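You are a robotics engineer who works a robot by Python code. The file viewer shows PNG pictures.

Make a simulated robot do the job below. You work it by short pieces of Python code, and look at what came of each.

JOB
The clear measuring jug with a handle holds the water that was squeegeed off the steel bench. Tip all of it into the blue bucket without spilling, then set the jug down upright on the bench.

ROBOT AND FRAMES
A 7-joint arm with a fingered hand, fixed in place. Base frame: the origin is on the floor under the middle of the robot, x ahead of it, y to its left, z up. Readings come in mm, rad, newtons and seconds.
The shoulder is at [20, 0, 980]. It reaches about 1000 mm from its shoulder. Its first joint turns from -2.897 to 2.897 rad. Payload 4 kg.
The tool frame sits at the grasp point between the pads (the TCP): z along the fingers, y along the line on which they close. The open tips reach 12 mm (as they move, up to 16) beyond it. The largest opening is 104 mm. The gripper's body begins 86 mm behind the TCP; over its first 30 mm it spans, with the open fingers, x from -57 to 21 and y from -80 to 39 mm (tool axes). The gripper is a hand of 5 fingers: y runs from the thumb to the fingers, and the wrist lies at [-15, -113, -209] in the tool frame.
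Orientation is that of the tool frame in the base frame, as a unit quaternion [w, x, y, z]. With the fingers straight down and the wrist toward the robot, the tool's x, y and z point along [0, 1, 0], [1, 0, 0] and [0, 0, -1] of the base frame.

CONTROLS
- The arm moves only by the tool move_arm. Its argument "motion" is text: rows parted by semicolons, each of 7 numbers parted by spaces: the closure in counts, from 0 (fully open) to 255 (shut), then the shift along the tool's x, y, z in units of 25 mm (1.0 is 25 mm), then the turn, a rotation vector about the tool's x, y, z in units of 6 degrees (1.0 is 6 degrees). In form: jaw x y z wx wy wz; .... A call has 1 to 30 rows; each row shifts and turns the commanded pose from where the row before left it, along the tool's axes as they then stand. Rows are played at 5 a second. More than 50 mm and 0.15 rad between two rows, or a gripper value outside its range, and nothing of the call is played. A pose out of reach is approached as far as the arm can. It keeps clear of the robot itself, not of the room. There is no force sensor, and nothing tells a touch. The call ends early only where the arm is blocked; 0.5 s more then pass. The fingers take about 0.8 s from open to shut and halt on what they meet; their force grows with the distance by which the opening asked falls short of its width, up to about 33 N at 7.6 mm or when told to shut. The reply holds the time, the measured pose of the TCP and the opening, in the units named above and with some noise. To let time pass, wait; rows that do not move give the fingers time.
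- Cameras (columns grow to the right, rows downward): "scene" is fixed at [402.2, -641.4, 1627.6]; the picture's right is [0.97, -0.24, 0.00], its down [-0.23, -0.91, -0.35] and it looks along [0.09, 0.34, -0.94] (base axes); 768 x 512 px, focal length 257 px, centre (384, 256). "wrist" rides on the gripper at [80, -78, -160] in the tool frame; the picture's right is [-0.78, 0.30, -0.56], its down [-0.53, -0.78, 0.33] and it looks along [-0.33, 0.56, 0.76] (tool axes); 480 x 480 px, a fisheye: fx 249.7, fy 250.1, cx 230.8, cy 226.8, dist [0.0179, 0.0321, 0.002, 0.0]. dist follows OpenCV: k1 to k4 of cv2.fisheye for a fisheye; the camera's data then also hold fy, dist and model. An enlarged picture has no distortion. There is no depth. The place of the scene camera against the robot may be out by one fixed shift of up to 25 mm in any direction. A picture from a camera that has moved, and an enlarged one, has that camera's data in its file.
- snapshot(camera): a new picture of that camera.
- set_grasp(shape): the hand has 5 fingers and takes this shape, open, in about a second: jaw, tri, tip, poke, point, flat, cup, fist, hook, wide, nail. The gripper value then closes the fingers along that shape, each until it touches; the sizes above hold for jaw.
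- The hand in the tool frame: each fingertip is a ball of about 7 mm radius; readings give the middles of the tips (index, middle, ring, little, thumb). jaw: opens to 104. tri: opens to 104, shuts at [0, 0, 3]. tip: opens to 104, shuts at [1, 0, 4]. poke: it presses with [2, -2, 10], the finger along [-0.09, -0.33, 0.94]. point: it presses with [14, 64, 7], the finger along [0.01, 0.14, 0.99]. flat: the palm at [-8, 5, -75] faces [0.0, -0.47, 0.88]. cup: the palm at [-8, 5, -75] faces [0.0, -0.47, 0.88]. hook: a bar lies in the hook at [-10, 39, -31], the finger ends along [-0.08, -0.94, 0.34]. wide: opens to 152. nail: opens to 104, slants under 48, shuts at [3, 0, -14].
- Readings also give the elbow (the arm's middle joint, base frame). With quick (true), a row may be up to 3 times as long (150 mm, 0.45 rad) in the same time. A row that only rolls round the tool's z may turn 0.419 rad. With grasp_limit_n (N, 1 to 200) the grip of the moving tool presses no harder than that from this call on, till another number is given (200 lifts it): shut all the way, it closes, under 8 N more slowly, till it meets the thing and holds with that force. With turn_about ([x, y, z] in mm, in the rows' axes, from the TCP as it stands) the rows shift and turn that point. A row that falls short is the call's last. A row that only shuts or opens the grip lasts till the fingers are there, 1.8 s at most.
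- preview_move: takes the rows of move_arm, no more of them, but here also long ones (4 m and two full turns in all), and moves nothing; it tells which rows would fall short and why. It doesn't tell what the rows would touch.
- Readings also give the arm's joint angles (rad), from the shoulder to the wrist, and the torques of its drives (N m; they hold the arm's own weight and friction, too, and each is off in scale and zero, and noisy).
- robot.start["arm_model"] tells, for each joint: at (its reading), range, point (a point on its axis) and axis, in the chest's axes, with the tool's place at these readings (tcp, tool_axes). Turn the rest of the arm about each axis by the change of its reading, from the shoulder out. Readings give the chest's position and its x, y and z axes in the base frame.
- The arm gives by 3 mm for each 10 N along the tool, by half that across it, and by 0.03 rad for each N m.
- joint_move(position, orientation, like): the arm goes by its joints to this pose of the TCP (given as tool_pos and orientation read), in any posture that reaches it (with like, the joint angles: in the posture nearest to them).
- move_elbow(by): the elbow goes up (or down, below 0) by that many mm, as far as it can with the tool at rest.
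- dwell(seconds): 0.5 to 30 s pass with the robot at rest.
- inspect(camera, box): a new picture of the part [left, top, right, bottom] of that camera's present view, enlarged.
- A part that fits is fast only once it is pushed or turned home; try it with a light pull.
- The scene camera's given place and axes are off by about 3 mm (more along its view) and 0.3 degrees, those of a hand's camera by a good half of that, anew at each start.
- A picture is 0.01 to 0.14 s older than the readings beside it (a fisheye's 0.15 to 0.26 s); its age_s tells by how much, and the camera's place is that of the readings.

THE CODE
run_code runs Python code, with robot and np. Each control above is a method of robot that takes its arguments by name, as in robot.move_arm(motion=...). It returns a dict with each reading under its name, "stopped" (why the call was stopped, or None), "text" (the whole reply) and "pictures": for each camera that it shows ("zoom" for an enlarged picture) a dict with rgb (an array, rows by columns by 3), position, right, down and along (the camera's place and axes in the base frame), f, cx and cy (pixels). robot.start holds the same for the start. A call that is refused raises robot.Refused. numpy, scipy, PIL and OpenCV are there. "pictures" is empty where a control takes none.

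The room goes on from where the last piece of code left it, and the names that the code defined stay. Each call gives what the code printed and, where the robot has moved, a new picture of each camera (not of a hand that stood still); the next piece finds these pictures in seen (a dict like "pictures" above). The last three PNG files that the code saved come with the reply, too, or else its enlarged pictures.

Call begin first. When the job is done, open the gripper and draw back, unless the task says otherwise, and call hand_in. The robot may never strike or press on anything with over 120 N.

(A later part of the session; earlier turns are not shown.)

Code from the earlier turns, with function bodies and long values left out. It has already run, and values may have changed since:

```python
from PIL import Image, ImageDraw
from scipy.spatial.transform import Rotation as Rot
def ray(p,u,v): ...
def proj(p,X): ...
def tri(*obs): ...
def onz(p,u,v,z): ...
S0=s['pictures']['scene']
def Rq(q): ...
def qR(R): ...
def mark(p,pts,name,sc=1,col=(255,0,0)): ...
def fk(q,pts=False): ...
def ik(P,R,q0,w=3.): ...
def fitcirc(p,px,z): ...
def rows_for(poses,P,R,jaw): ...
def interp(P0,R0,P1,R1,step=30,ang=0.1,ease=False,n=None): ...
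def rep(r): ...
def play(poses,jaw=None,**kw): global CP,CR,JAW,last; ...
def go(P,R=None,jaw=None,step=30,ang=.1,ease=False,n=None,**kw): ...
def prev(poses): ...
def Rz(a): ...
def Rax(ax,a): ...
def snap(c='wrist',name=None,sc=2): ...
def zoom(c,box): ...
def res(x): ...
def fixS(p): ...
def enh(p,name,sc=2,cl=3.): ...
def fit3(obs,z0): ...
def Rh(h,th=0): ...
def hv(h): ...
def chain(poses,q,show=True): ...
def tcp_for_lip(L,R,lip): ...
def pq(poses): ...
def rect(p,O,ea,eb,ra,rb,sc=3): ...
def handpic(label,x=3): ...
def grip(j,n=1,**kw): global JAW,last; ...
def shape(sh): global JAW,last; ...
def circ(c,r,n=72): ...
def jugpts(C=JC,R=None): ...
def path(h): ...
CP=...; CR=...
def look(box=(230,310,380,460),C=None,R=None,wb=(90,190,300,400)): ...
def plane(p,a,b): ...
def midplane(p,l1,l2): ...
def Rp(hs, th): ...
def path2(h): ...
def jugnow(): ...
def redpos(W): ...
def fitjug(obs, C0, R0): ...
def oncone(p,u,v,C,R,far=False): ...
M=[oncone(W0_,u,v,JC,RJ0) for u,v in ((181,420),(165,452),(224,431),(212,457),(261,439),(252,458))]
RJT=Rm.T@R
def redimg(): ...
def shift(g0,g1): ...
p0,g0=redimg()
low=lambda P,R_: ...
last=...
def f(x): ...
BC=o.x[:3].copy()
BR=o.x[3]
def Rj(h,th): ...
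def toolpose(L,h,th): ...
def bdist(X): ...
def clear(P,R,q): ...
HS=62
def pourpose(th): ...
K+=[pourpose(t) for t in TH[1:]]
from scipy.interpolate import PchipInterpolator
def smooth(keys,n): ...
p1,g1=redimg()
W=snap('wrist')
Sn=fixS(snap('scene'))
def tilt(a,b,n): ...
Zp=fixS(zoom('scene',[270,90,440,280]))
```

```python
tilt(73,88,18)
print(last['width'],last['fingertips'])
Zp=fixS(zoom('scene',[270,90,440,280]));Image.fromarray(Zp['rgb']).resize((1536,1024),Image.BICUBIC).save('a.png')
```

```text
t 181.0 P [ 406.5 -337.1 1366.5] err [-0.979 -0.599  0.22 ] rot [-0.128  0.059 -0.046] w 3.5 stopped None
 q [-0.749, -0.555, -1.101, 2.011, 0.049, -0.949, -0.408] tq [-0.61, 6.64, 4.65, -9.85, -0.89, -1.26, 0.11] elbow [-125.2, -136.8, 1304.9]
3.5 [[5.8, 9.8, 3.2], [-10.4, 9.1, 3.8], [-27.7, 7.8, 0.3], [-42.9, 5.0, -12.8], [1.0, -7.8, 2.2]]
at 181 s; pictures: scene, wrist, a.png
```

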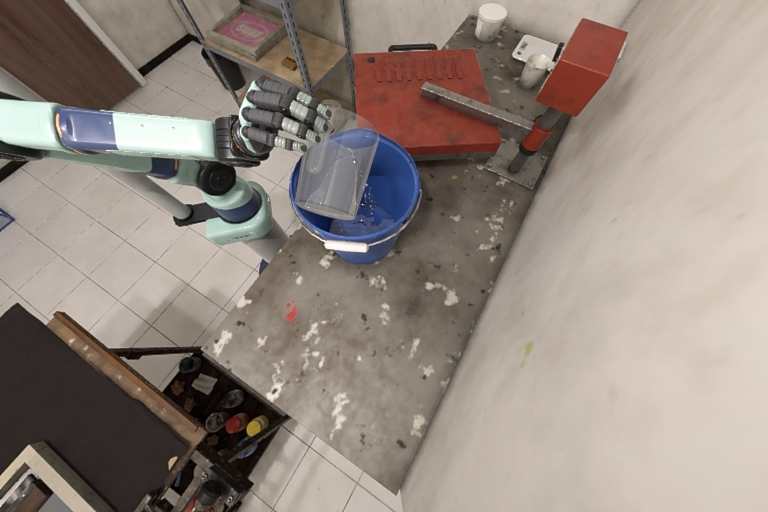

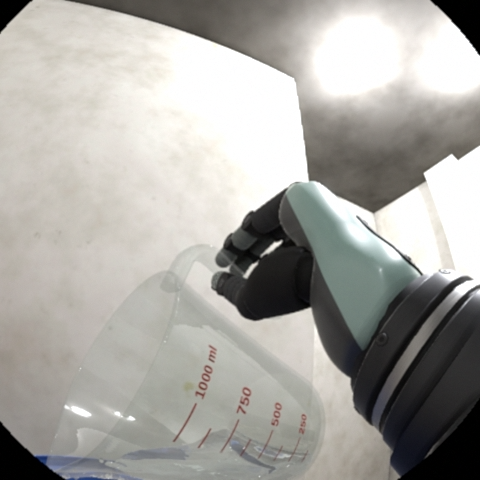

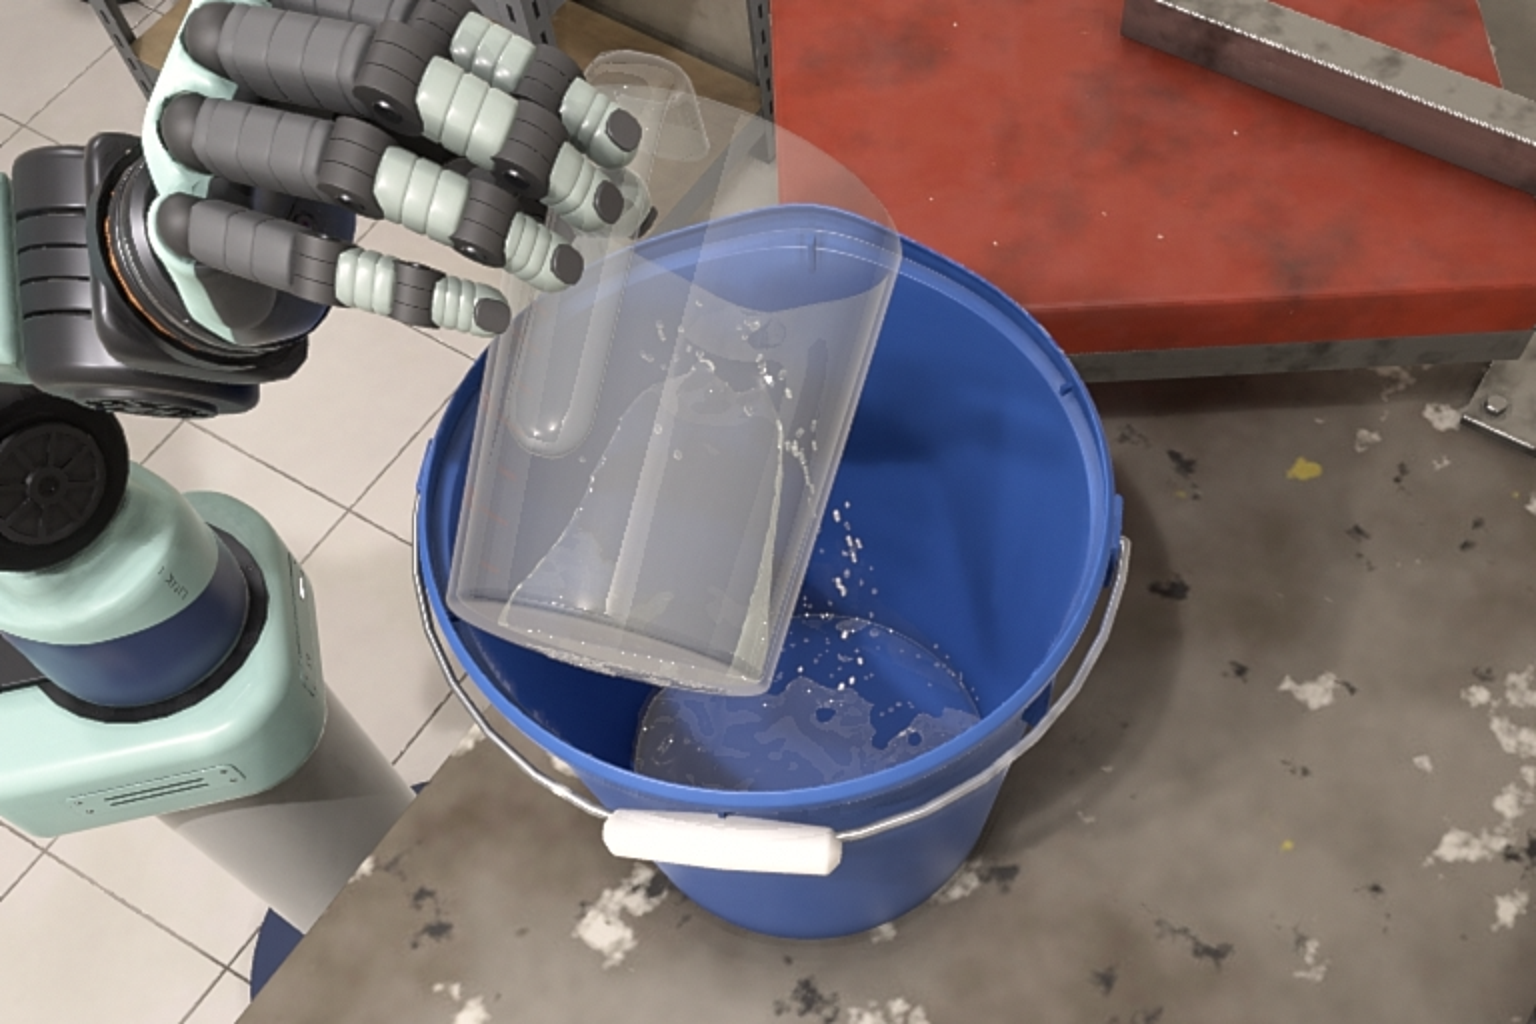

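```python
DR=[-40,-32,-22,-18,-15,-12,-11,-16,-22,-24]
tilt(88,112,25)
print(last['width'],last['fingertips'])
Zp=fixS(zoom('scene',[270,70,440,280]));Image.fromarray(Zp['rgb']).resize((1536,1024),Image.BICUBIC).save('a.png')
```

```text
t 189.5 P [ 436.1 -283.2 1361.8] err [-0.266 -1.03   1.013] rot [ 0.272 -0.137 -0.133] w 2.5 stopped None
 q [-0.728, -0.508, -1.094, 2.032, -0.253, -0.904, -0.503] tq [-0.12, 4.56, 4.01, -9.43, -0.33, -1.27, 0.0] elbow [-117.7, -121.0, 1314.3]
2.5 [[4.8, 10.0, 3.8], [-10.4, 9.1, 3.8], [-26.3, 6.3, 1.2], [-42.9, 5.0, -12.8], [-0.3, -8.3, 1.9]]
at 190 s; pictures: scene, wrist, a.png
```

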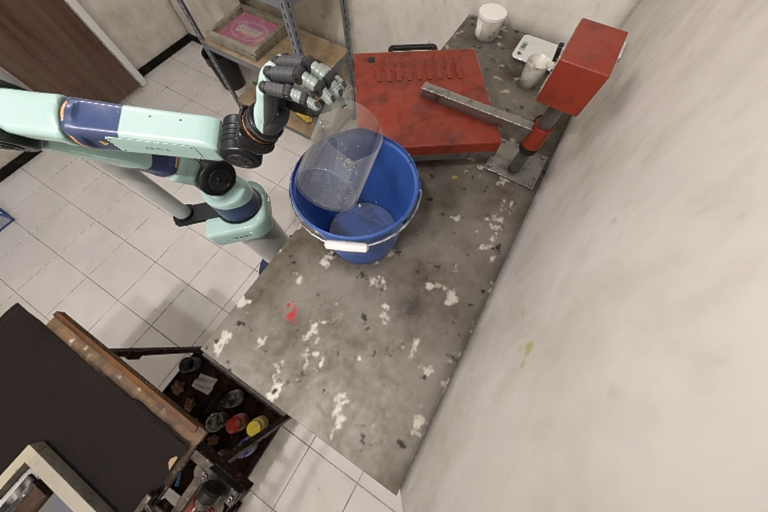

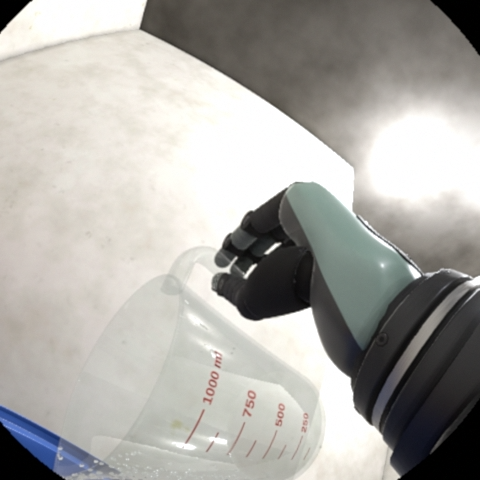

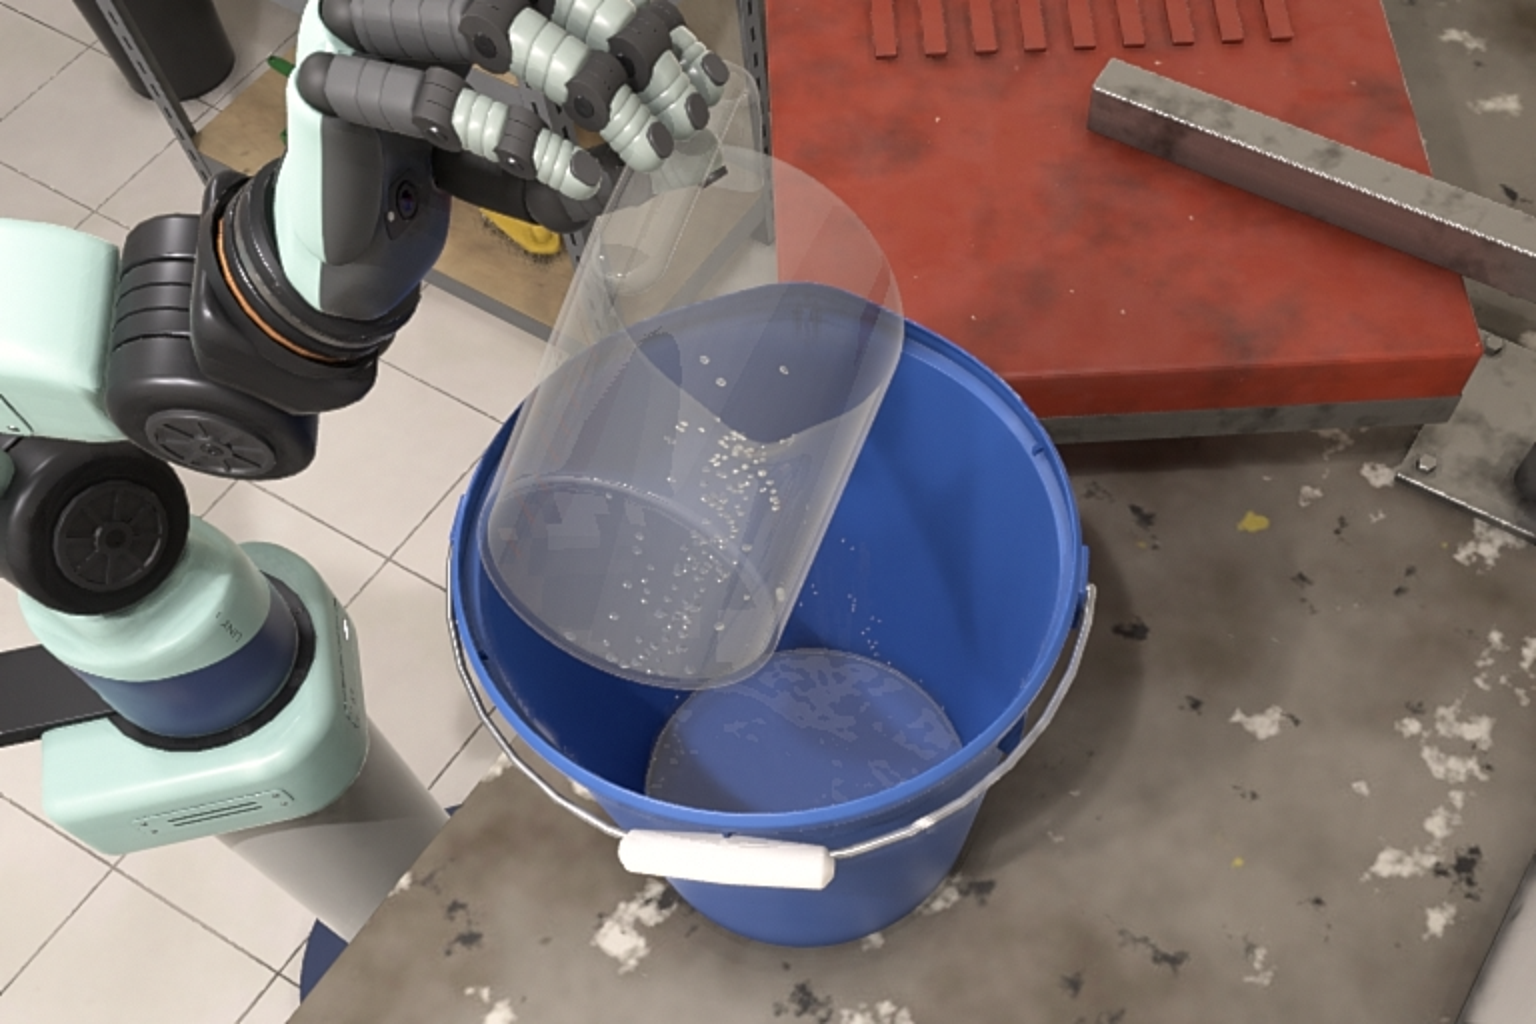

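```python
TH=[26,40,55,62,70,80,90,100,115,130,145];DZ=[172,138,100,82,64,45,32,25,22,32,55];DR=[-40,-32,-22,-18,-15,-12,-11,-16,-22,-28,-32]
q=np.array(last['joint angles']);ok=True
for t in (120,130,138,145):
    P,R=pourpose(t);q,e=ik(P,R,q);c=clear(P,R,q);print(t,{k:int(v) for k,v in c.items()});ok&=min(c.values())>25
print(pq([pourpose(t) for t in (120,130,138,145)]))
if ok:
    tilt(112,145,20);r=robot.dwell(seconds=6);last=r
print(last['width'],last['fingertips'])
Zp=fixS(zoom('scene',[270,70,440,280]));Image.fromarray(Zp['rgb']).resize((1536,1024),Image.BICUBIC).save('a.png')
```

```text
120 {'jug': 92, 'hand': 47, 'cam': 50, 'fore': 36}
130 {'jug': 103, 'hand': 50, 'cam': 39, 'fore': 40}
138 {'jug': 108, 'hand': 58, 'cam': 36, 'fore': 47}
145 {'jug': 113, 'hand': 64, 'cam': 32, 'fore': 54}
every row is in reach
t 195.2 P [ 472.9 -213.2 1354.3] err [-0.741 -1.134  0.189] rot [ 0.277 -0.077  0.061] w 2.8 stopped None
 q [-0.668, -0.463, -1.007, 1.993, -0.665, -0.709, -0.607] tq [-0.23, 3.6, 3.44, -10.06, 0.02, -1.5, -0.05] elbow [-112.4, -104.8, 1317.7]
2.6 [[4.8, 10.0, 3.8], [-12.2, 9.1, 3.8], [-28.2, 6.0, 0.4], [-42.9, 5.0, -12.8], [0.6, -9.5, 1.8]]
at 201 s; pictures: scene, wrist, a.png
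```

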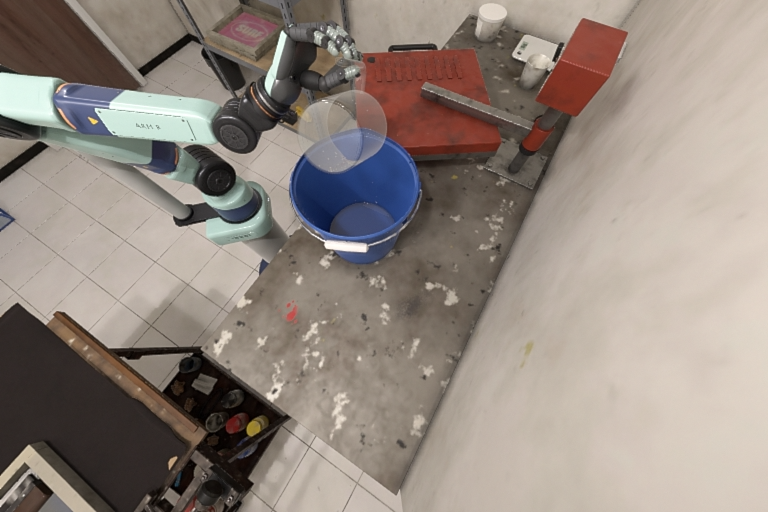

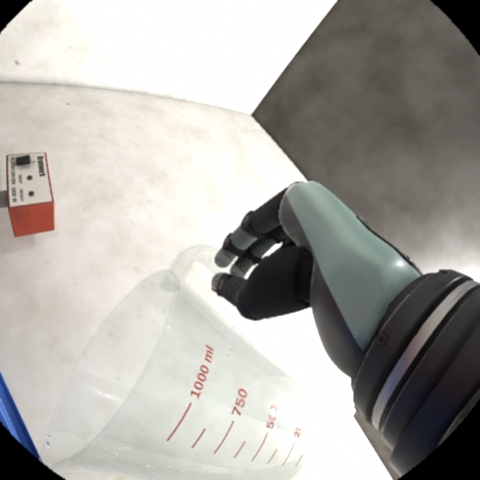

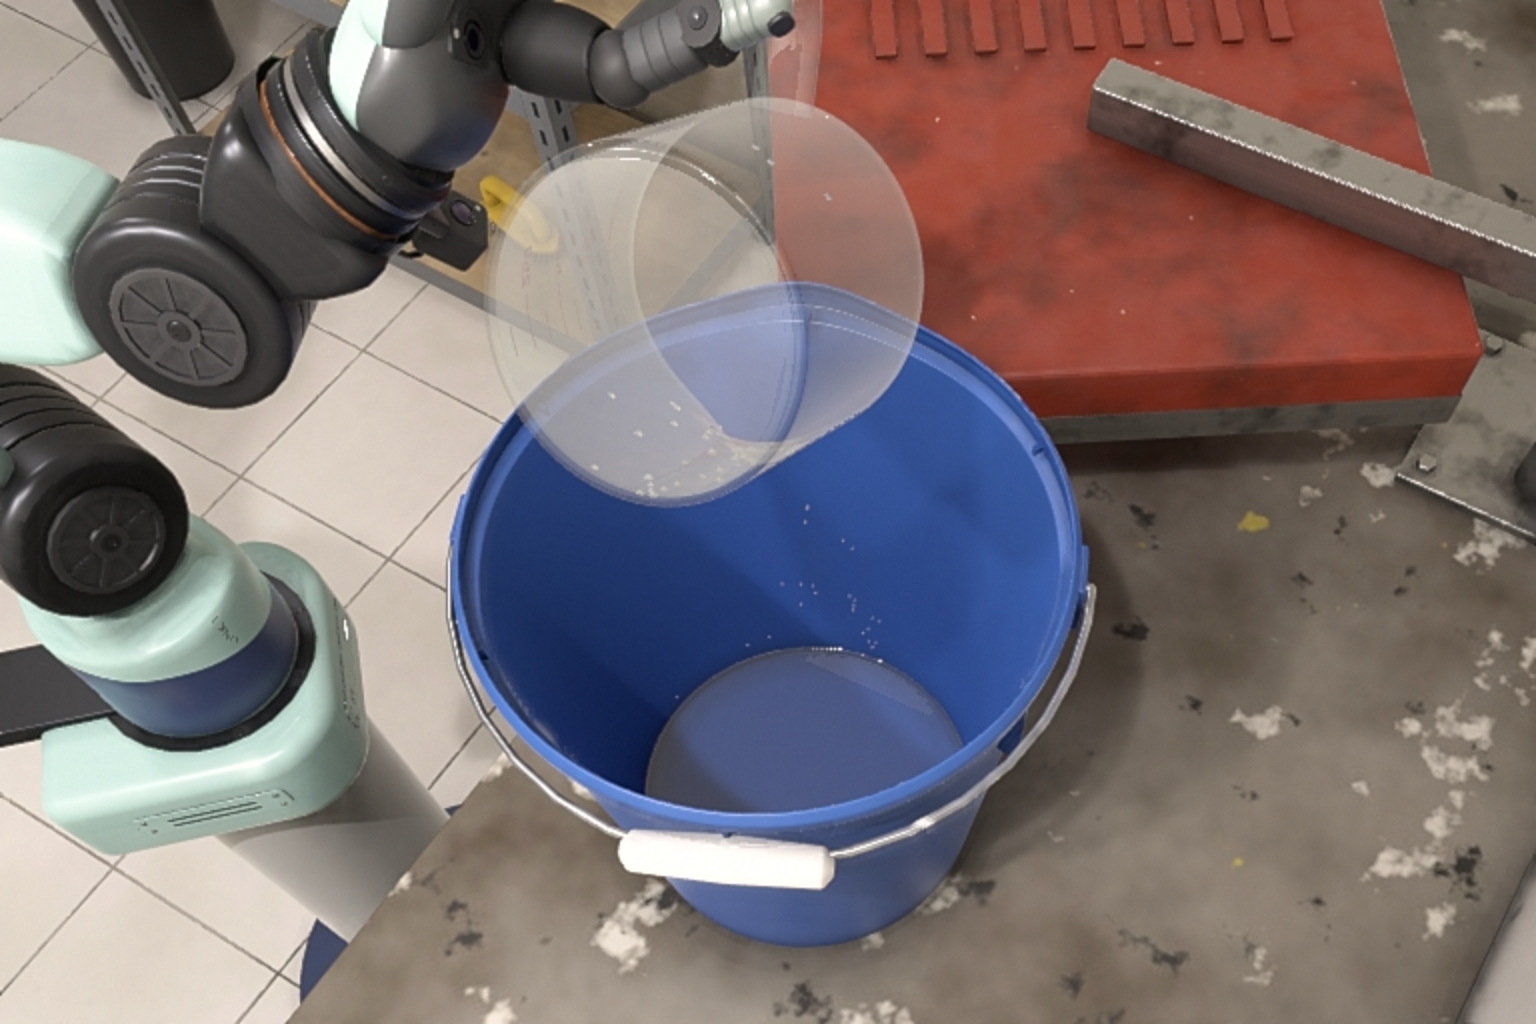

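```python
r=robot.dwell(seconds=10);last=r;print(last['width'],last['fingertips'])
Zp=fixS(zoom('scene',[290,80,400,190]));enh(Zp,'a.png',2,2.)
ZW=zoom('wrist',[30,300,250,480]);enh(ZW,'b.png',2,2.)
```

```text
2.6 [[4.8, 10.0, 3.8], [-10.9, 8.9, 3.9], [-28.2, 6.0, 0.4], [-42.9, 5.0, -12.8], [0.6, -9.5, 1.8]]
at 211 s; pictures: scene, wrist, a.png, b.png
```

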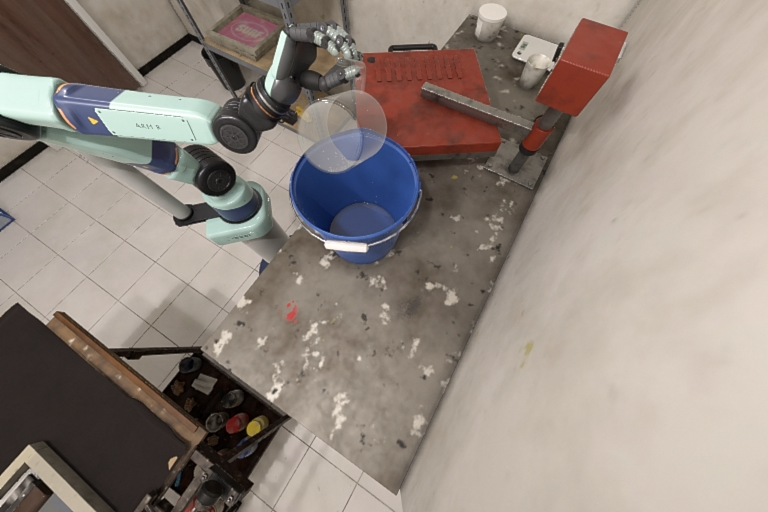

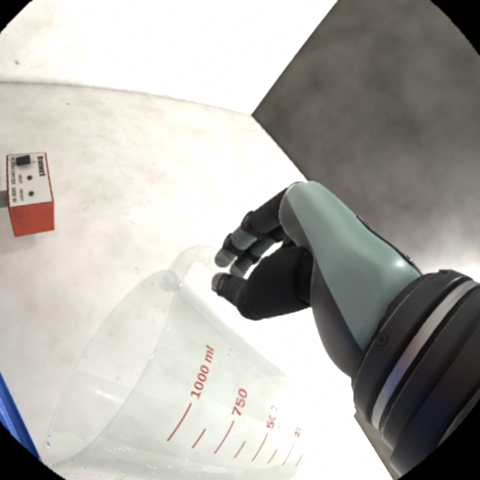

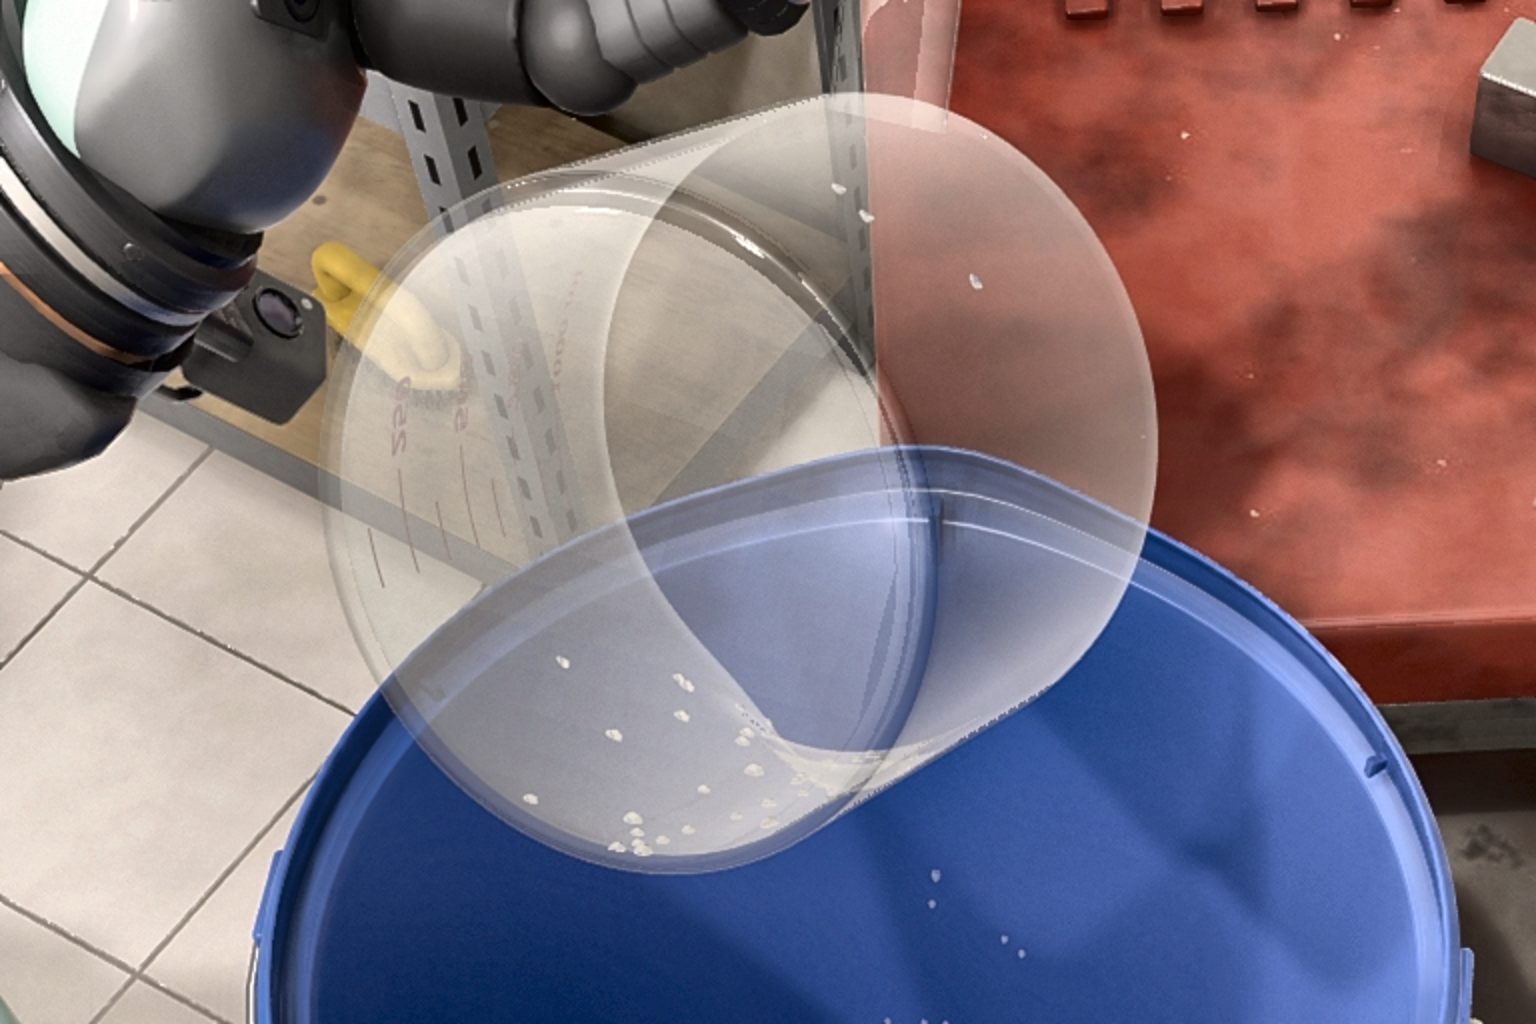

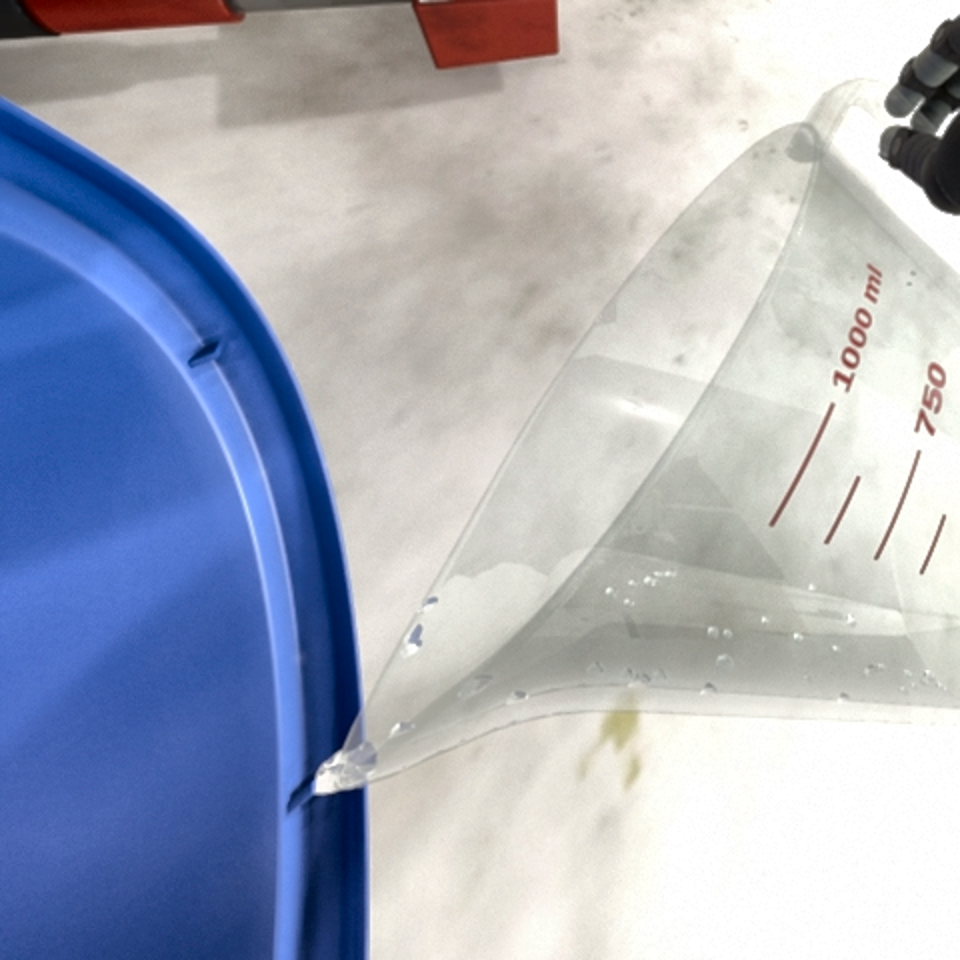

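```python
tilt(145,90,18)
tilt(90,26,22)
P,R=toolpose(BC-30*hv(HS)+[0,0,185],HS,10)
go(P,R,ease=True,n=8);r=robot.dwell(seconds=1);last=r;print(last['width'],last['fingertips'])
W=snap('wrist');mark(W,np.vstack([jugpts(*jugnow()),np.array(M)@jugnow()[1].T+jugnow()[0]]),'a.png',2)
```

```text
t 215.1 P [ 409.3 -332.1 1364. ] err [-0.631 -0.211 -1.366] rot [0.104 0.046 0.101] w 2.1 stopped None
 q [-0.752, -0.559, -1.103, 2.016, 0.019, -0.948, -0.421] tq [-0.27, 6.4, 4.58, -9.42, -0.72, -1.08, 0.1] elbow [-125.0, -136.6, 1303.2]
t 219.7 P [ 337.2 -467.5 1371.4] err [-0.361  0.494  1.035] rot [-0.18   0.056 -0.033] w 2.2 stopped None
 q [-0.768, -0.661, -1.054, 1.747, 1.002, -0.89, -0.387] tq [-0.29, 9.18, 5.41, -8.61, -1.23, 0.28, 0.14] elbow [-148.1, -161.5, 1281.2]
t 221.7 P [ 340.8 -461.2 1334.6] err [-0.335  0.074 -0.476] rot [-0.028  0.013 -0.161] w 2.0 stopped None
 q [-0.812, -0.695, -1.03, 1.759, 1.199, -0.997, -0.312] tq [-0.87, 9.62, 5.31, -9.07, -1.3, 0.52, 0.12] elbow [-146.4, -174.2, 1273.8]
2.0 [[6.1, 8.2, 4.2], [-11.3, 9.9, 4.8], [-29.2, 8.8, 0.9], [-42.9, 5.0, -12.8], [-0.8, -9.6, 2.8]]
at 223 s; pictures: scene, wrist, a.png
```

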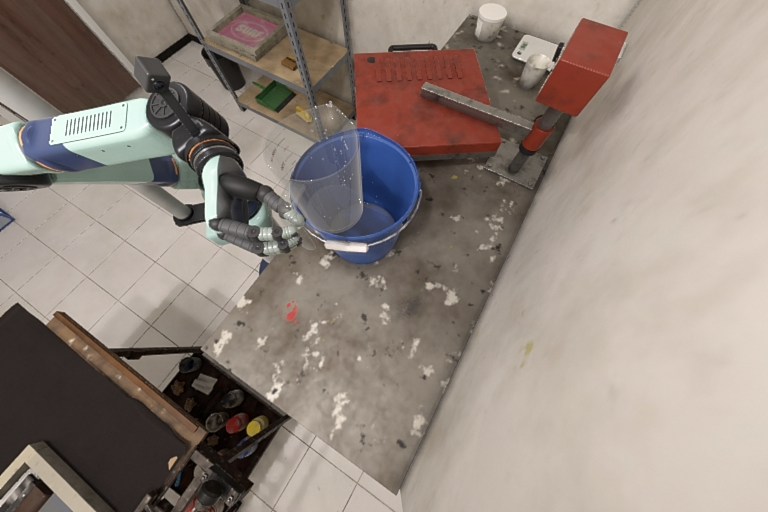

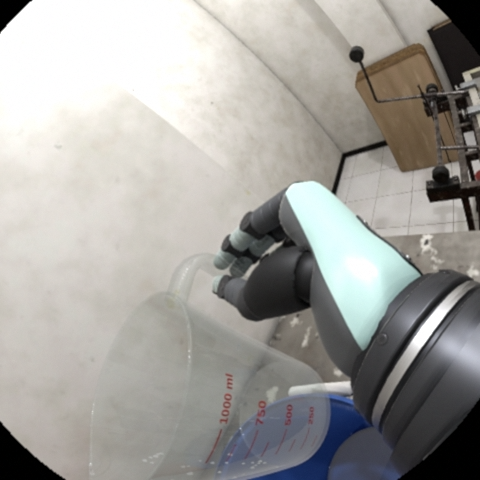

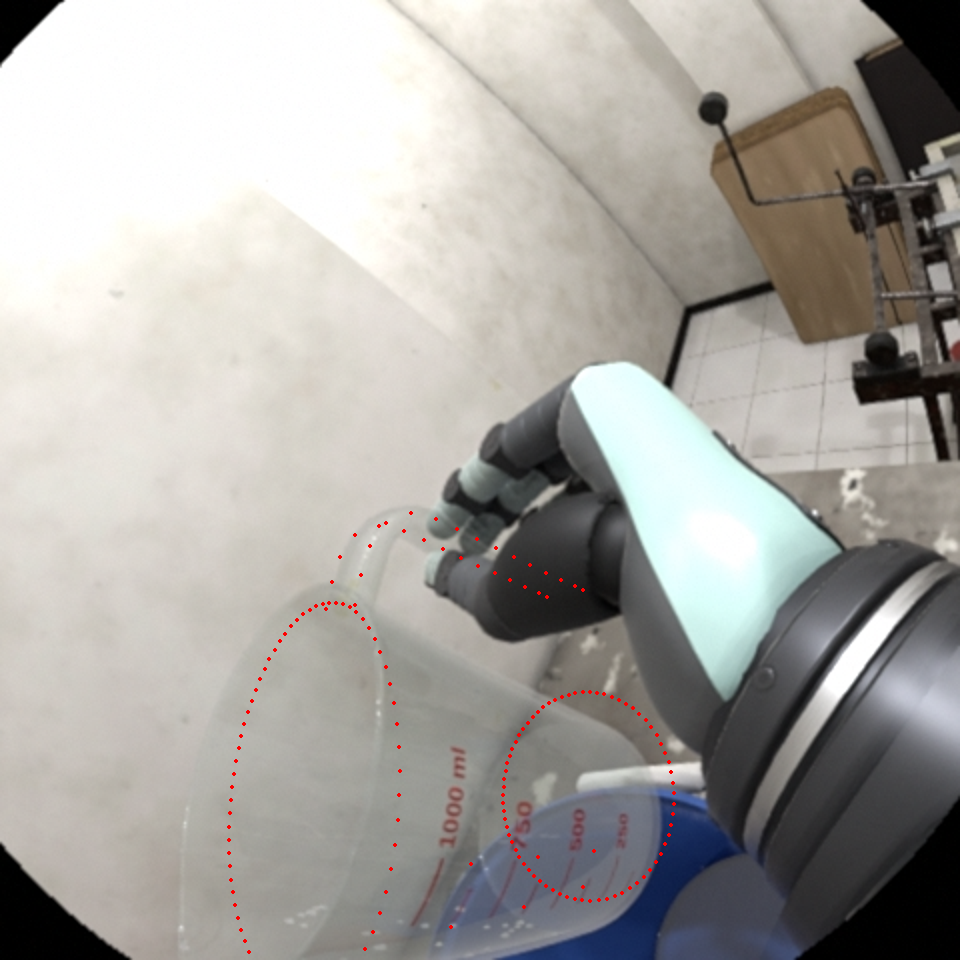

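```python
Rs=Rh(-42,0);Ps=np.array([225,-745,1050.])
K2=[(np.array([232,-720,1325.]),Rs),(Ps,Rs)]
q=np.array(last['joint angles']);P_,R_=CP,CR
for P,R in K2:
    m={}
    for pp,rr in interp(P_,R_,P,R,25,.1):
        q,e=ik(pp,rr,q)
        for k_,v_ in clear(pp,rr,q).items(): m[k_]=int(min(m.get(k_,999),v_))
    P_,R_=P,R;print(np.round(P),q,m,np.round(fk(q,True)[2][[3,5]]))
t=pq(K2);print(t)
if t.startswith('every'):
    go(*K2[0],ease=True,n=18);go(*K2[1],ease=True,n=18);r=robot.dwell(seconds=1);last=r
u,v=proj(fixS(S0),jugnow()[0]+[0,0,70])[0]
Z=fixS(zoom('scene',[int(u-65),int(v-50),int(u+55),int(v+55)]));enh(Z,'a.png',2,2.)
W=snap('wrist','b.png')
```

```text
[ 232. -720. 1325.] [-1.05  -0.921 -1.454  1.278  0.919 -0.731 -0.405] {'jug': 46, 'hand': 128, 'cam': 233, 'fore': 129} [[-130. -262. 1210.]
 [ 152. -496. 1310.]]
[ 225. -745. 1050.] [-1.018 -1.393 -1.604  1.568  0.148 -0.818  0.044] {'jug': 185, 'hand': 168, 'cam': 221, 'fore': 158} [[-176. -318. 1047.]
 [ 145. -521. 1035.]]
every row is in reach
t 226.7 P [ 230.5 -720.9 1323.3] err [-1.501 -0.9   -1.7  ] rot [ 0.285  0.064 -0.023] w 2.6 stopped None
 q [-1.047, -0.913, -1.464, 1.278, 0.934, -0.724, -0.405] tq [-1.02, 20.14, 7.37, -6.39, -1.08, 0.7, 0.18] elbow [-131.3, -258.3, 1209.0]
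t 230.6 P [ 224.7 -744.5 1051.8] err [-0.301  0.501  1.8  ] rot [ 0.285  0.064 -0.023] w 2.7 stopped None
 q [-1.035, -1.236, -1.765, 1.567, 0.166, -0.791, 0.253] tq [-0.92, 22.65, 9.23, -3.99, -1.22, -0.53, 0.19] elbow [-163.4, -309.9, 1106.3]
at 232 s; pictures: scene, wrist, a.png, b.png
```

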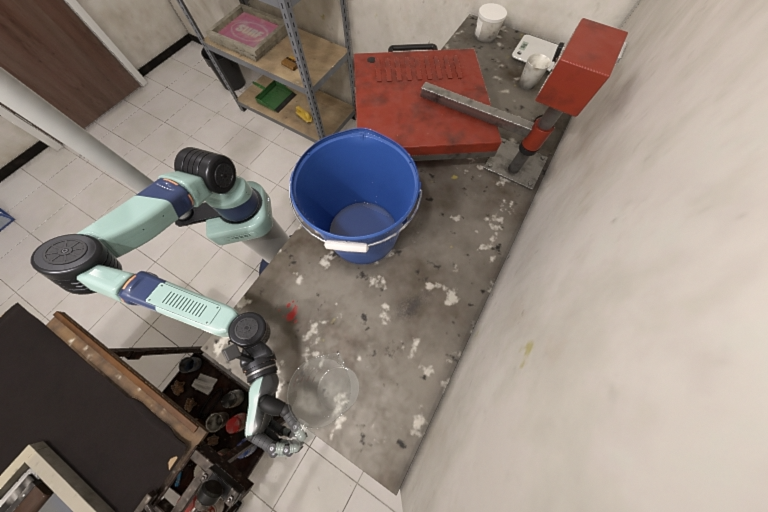

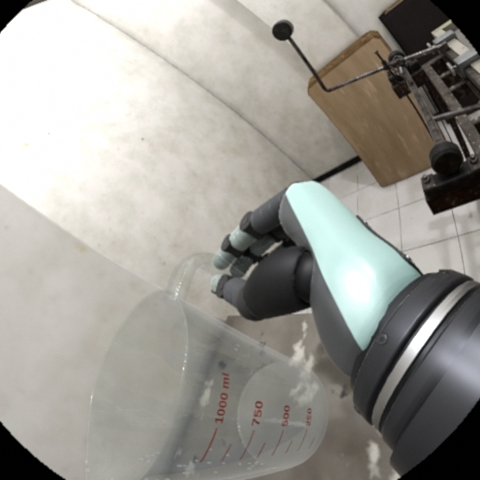

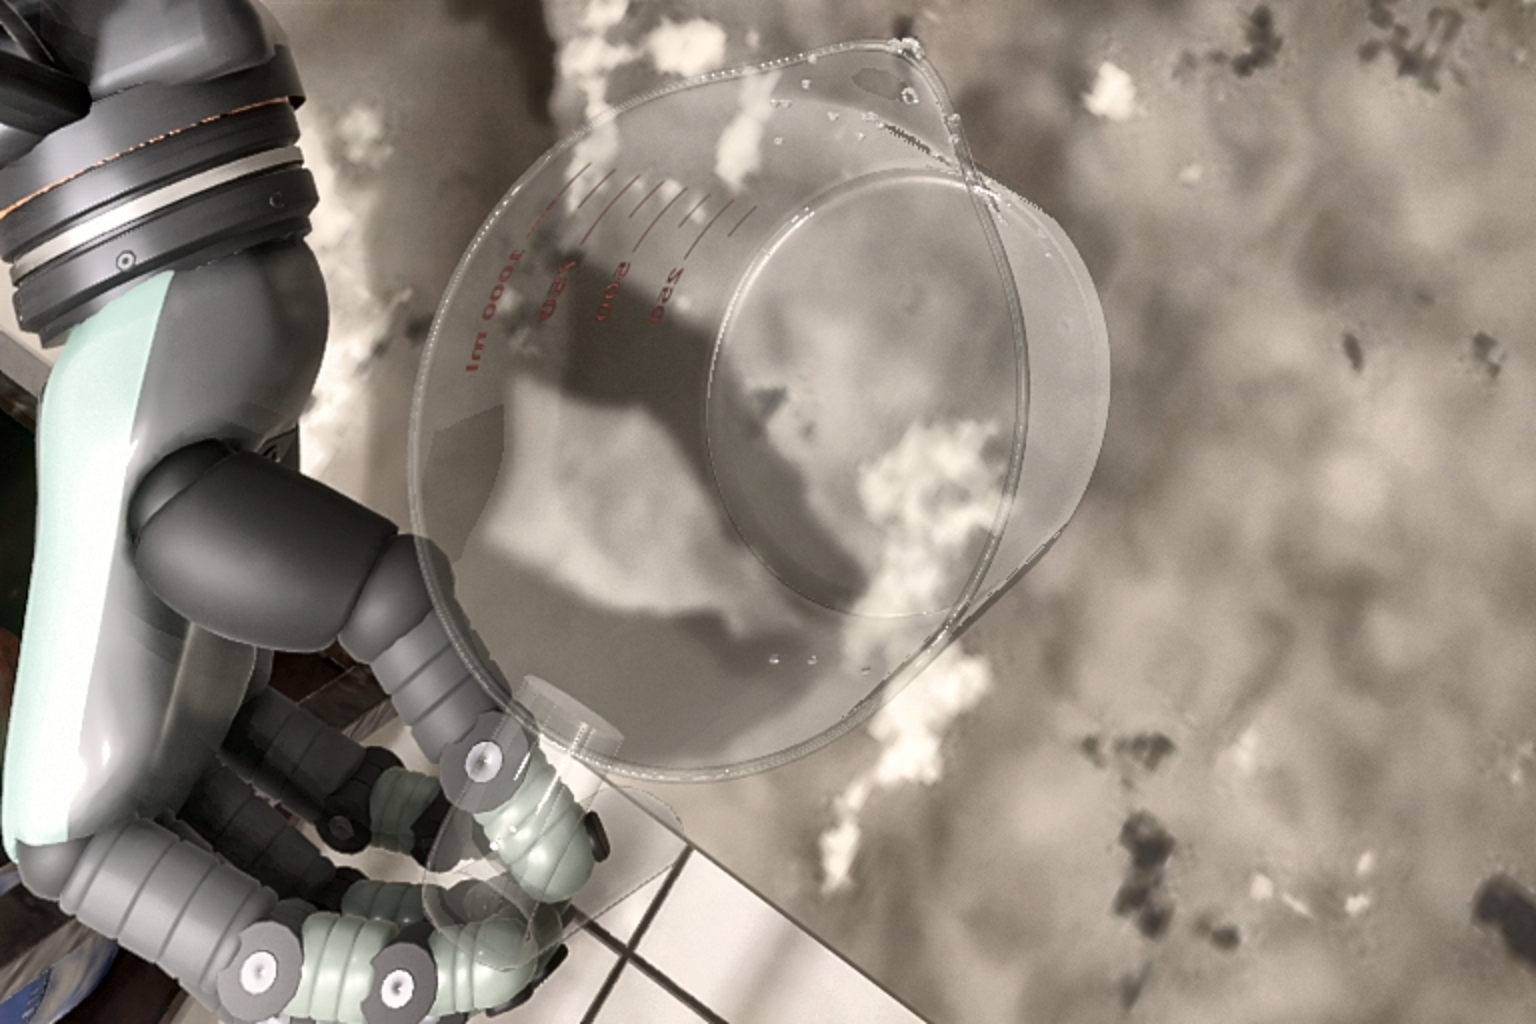

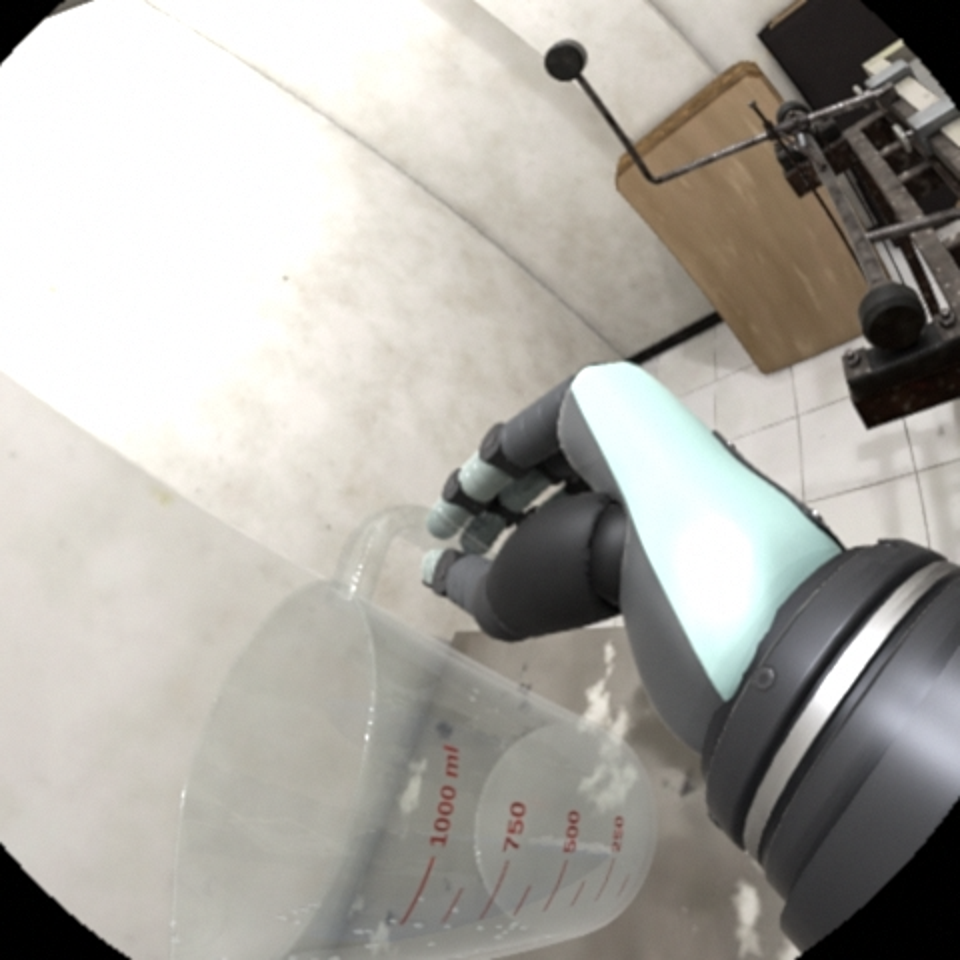

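```python
Pm=np.array(last['tool_pos']);Rm=Rq(last['orientation'])
obs=[(Z,'rim',np.array([(414,450),(440,310),(510,195),(600,122),(1022,380),(1005,520),(940,640),(830,735),(690,777),(580,755),(470,660)])/2),
(Z,'base',np.array([(1110,370),(1095,280),(1050,215),(1090,490),(920,168),(705,420)])/2),(Z,np.array([71.4,0,141]),np.array([903,46])/2),
(W,'rim',np.array([(183,800),(230,680),(372,660),(365,770),(176,900)])/2)]
for m,px in zip(M,((434,857),(402,923),(508,860),(483,918),(566,860),(548,910))): obs.append((W,m,np.array(px)/2))
C,R,res_=fitjug(obs,*jugnow());print(C,R,res_)
print('tilt',np.degrees(np.arccos(R[2,2])),'lowest',(circ([0,0,0],49)@R.T+C)[:,2].min(),'handle in tool',Rm.T@(C+R@[-96,0,97]-Pm),np.degrees(Rot.from_matrix(Rm.T@R@RJT.T).as_rotvec()))
mark(Z,jugpts(C,R),'a.png',2);mark(W,np.vstack([jugpts(C,R),np.array(M)@R.T+C]),'b.png',2)
JT=Rm.T@(C-Pm);RJT=Rm.T@R
hj=np.degrees(np.arctan2(R[1,0],R[0,0]));Rt=Rz(hj)@RJT.T;Pt=np.array([280,-665,901.])-Rt@JT
print(hj,Pt,Rt,'wrist',Pt+Rt@[-15,-113,-209])
```

```text
[ 294.325 -684.129  950.716] [[ 0.637 -0.767 -0.071]
 [ 0.769  0.628  0.119]
 [-0.047 -0.13   0.99 ]] [-0.223 -1.856 -0.852  1.476  1.586 -0.986 -0.169  1.123  0.32  -0.111 -0.191  1.178 -1.502 -1.031  0.181  2.279  2.742  0.15  -0.254  1.215  3.515
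  1.208  1.029  0.726  1.409 -1.16   2.178 -0.187 -1.032  1.219  0.542 -1.101 -2.024  3.942 -0.911 -1.959]
tilt 7.967404703911932 lowest 943.9252674640512 handle in tool [-0.579  0.347  2.468] [1.161 2.261 8.276]
50.36245269605142 [ 217.217 -737.108  998.925] [[ 0.071 -0.673  0.736]
 [-0.124 -0.738 -0.663]
 [ 0.99  -0.044 -0.136]] wrist [ 138.449 -513.228 1017.592]
at 232 s; pictures: a.png, b.png
```

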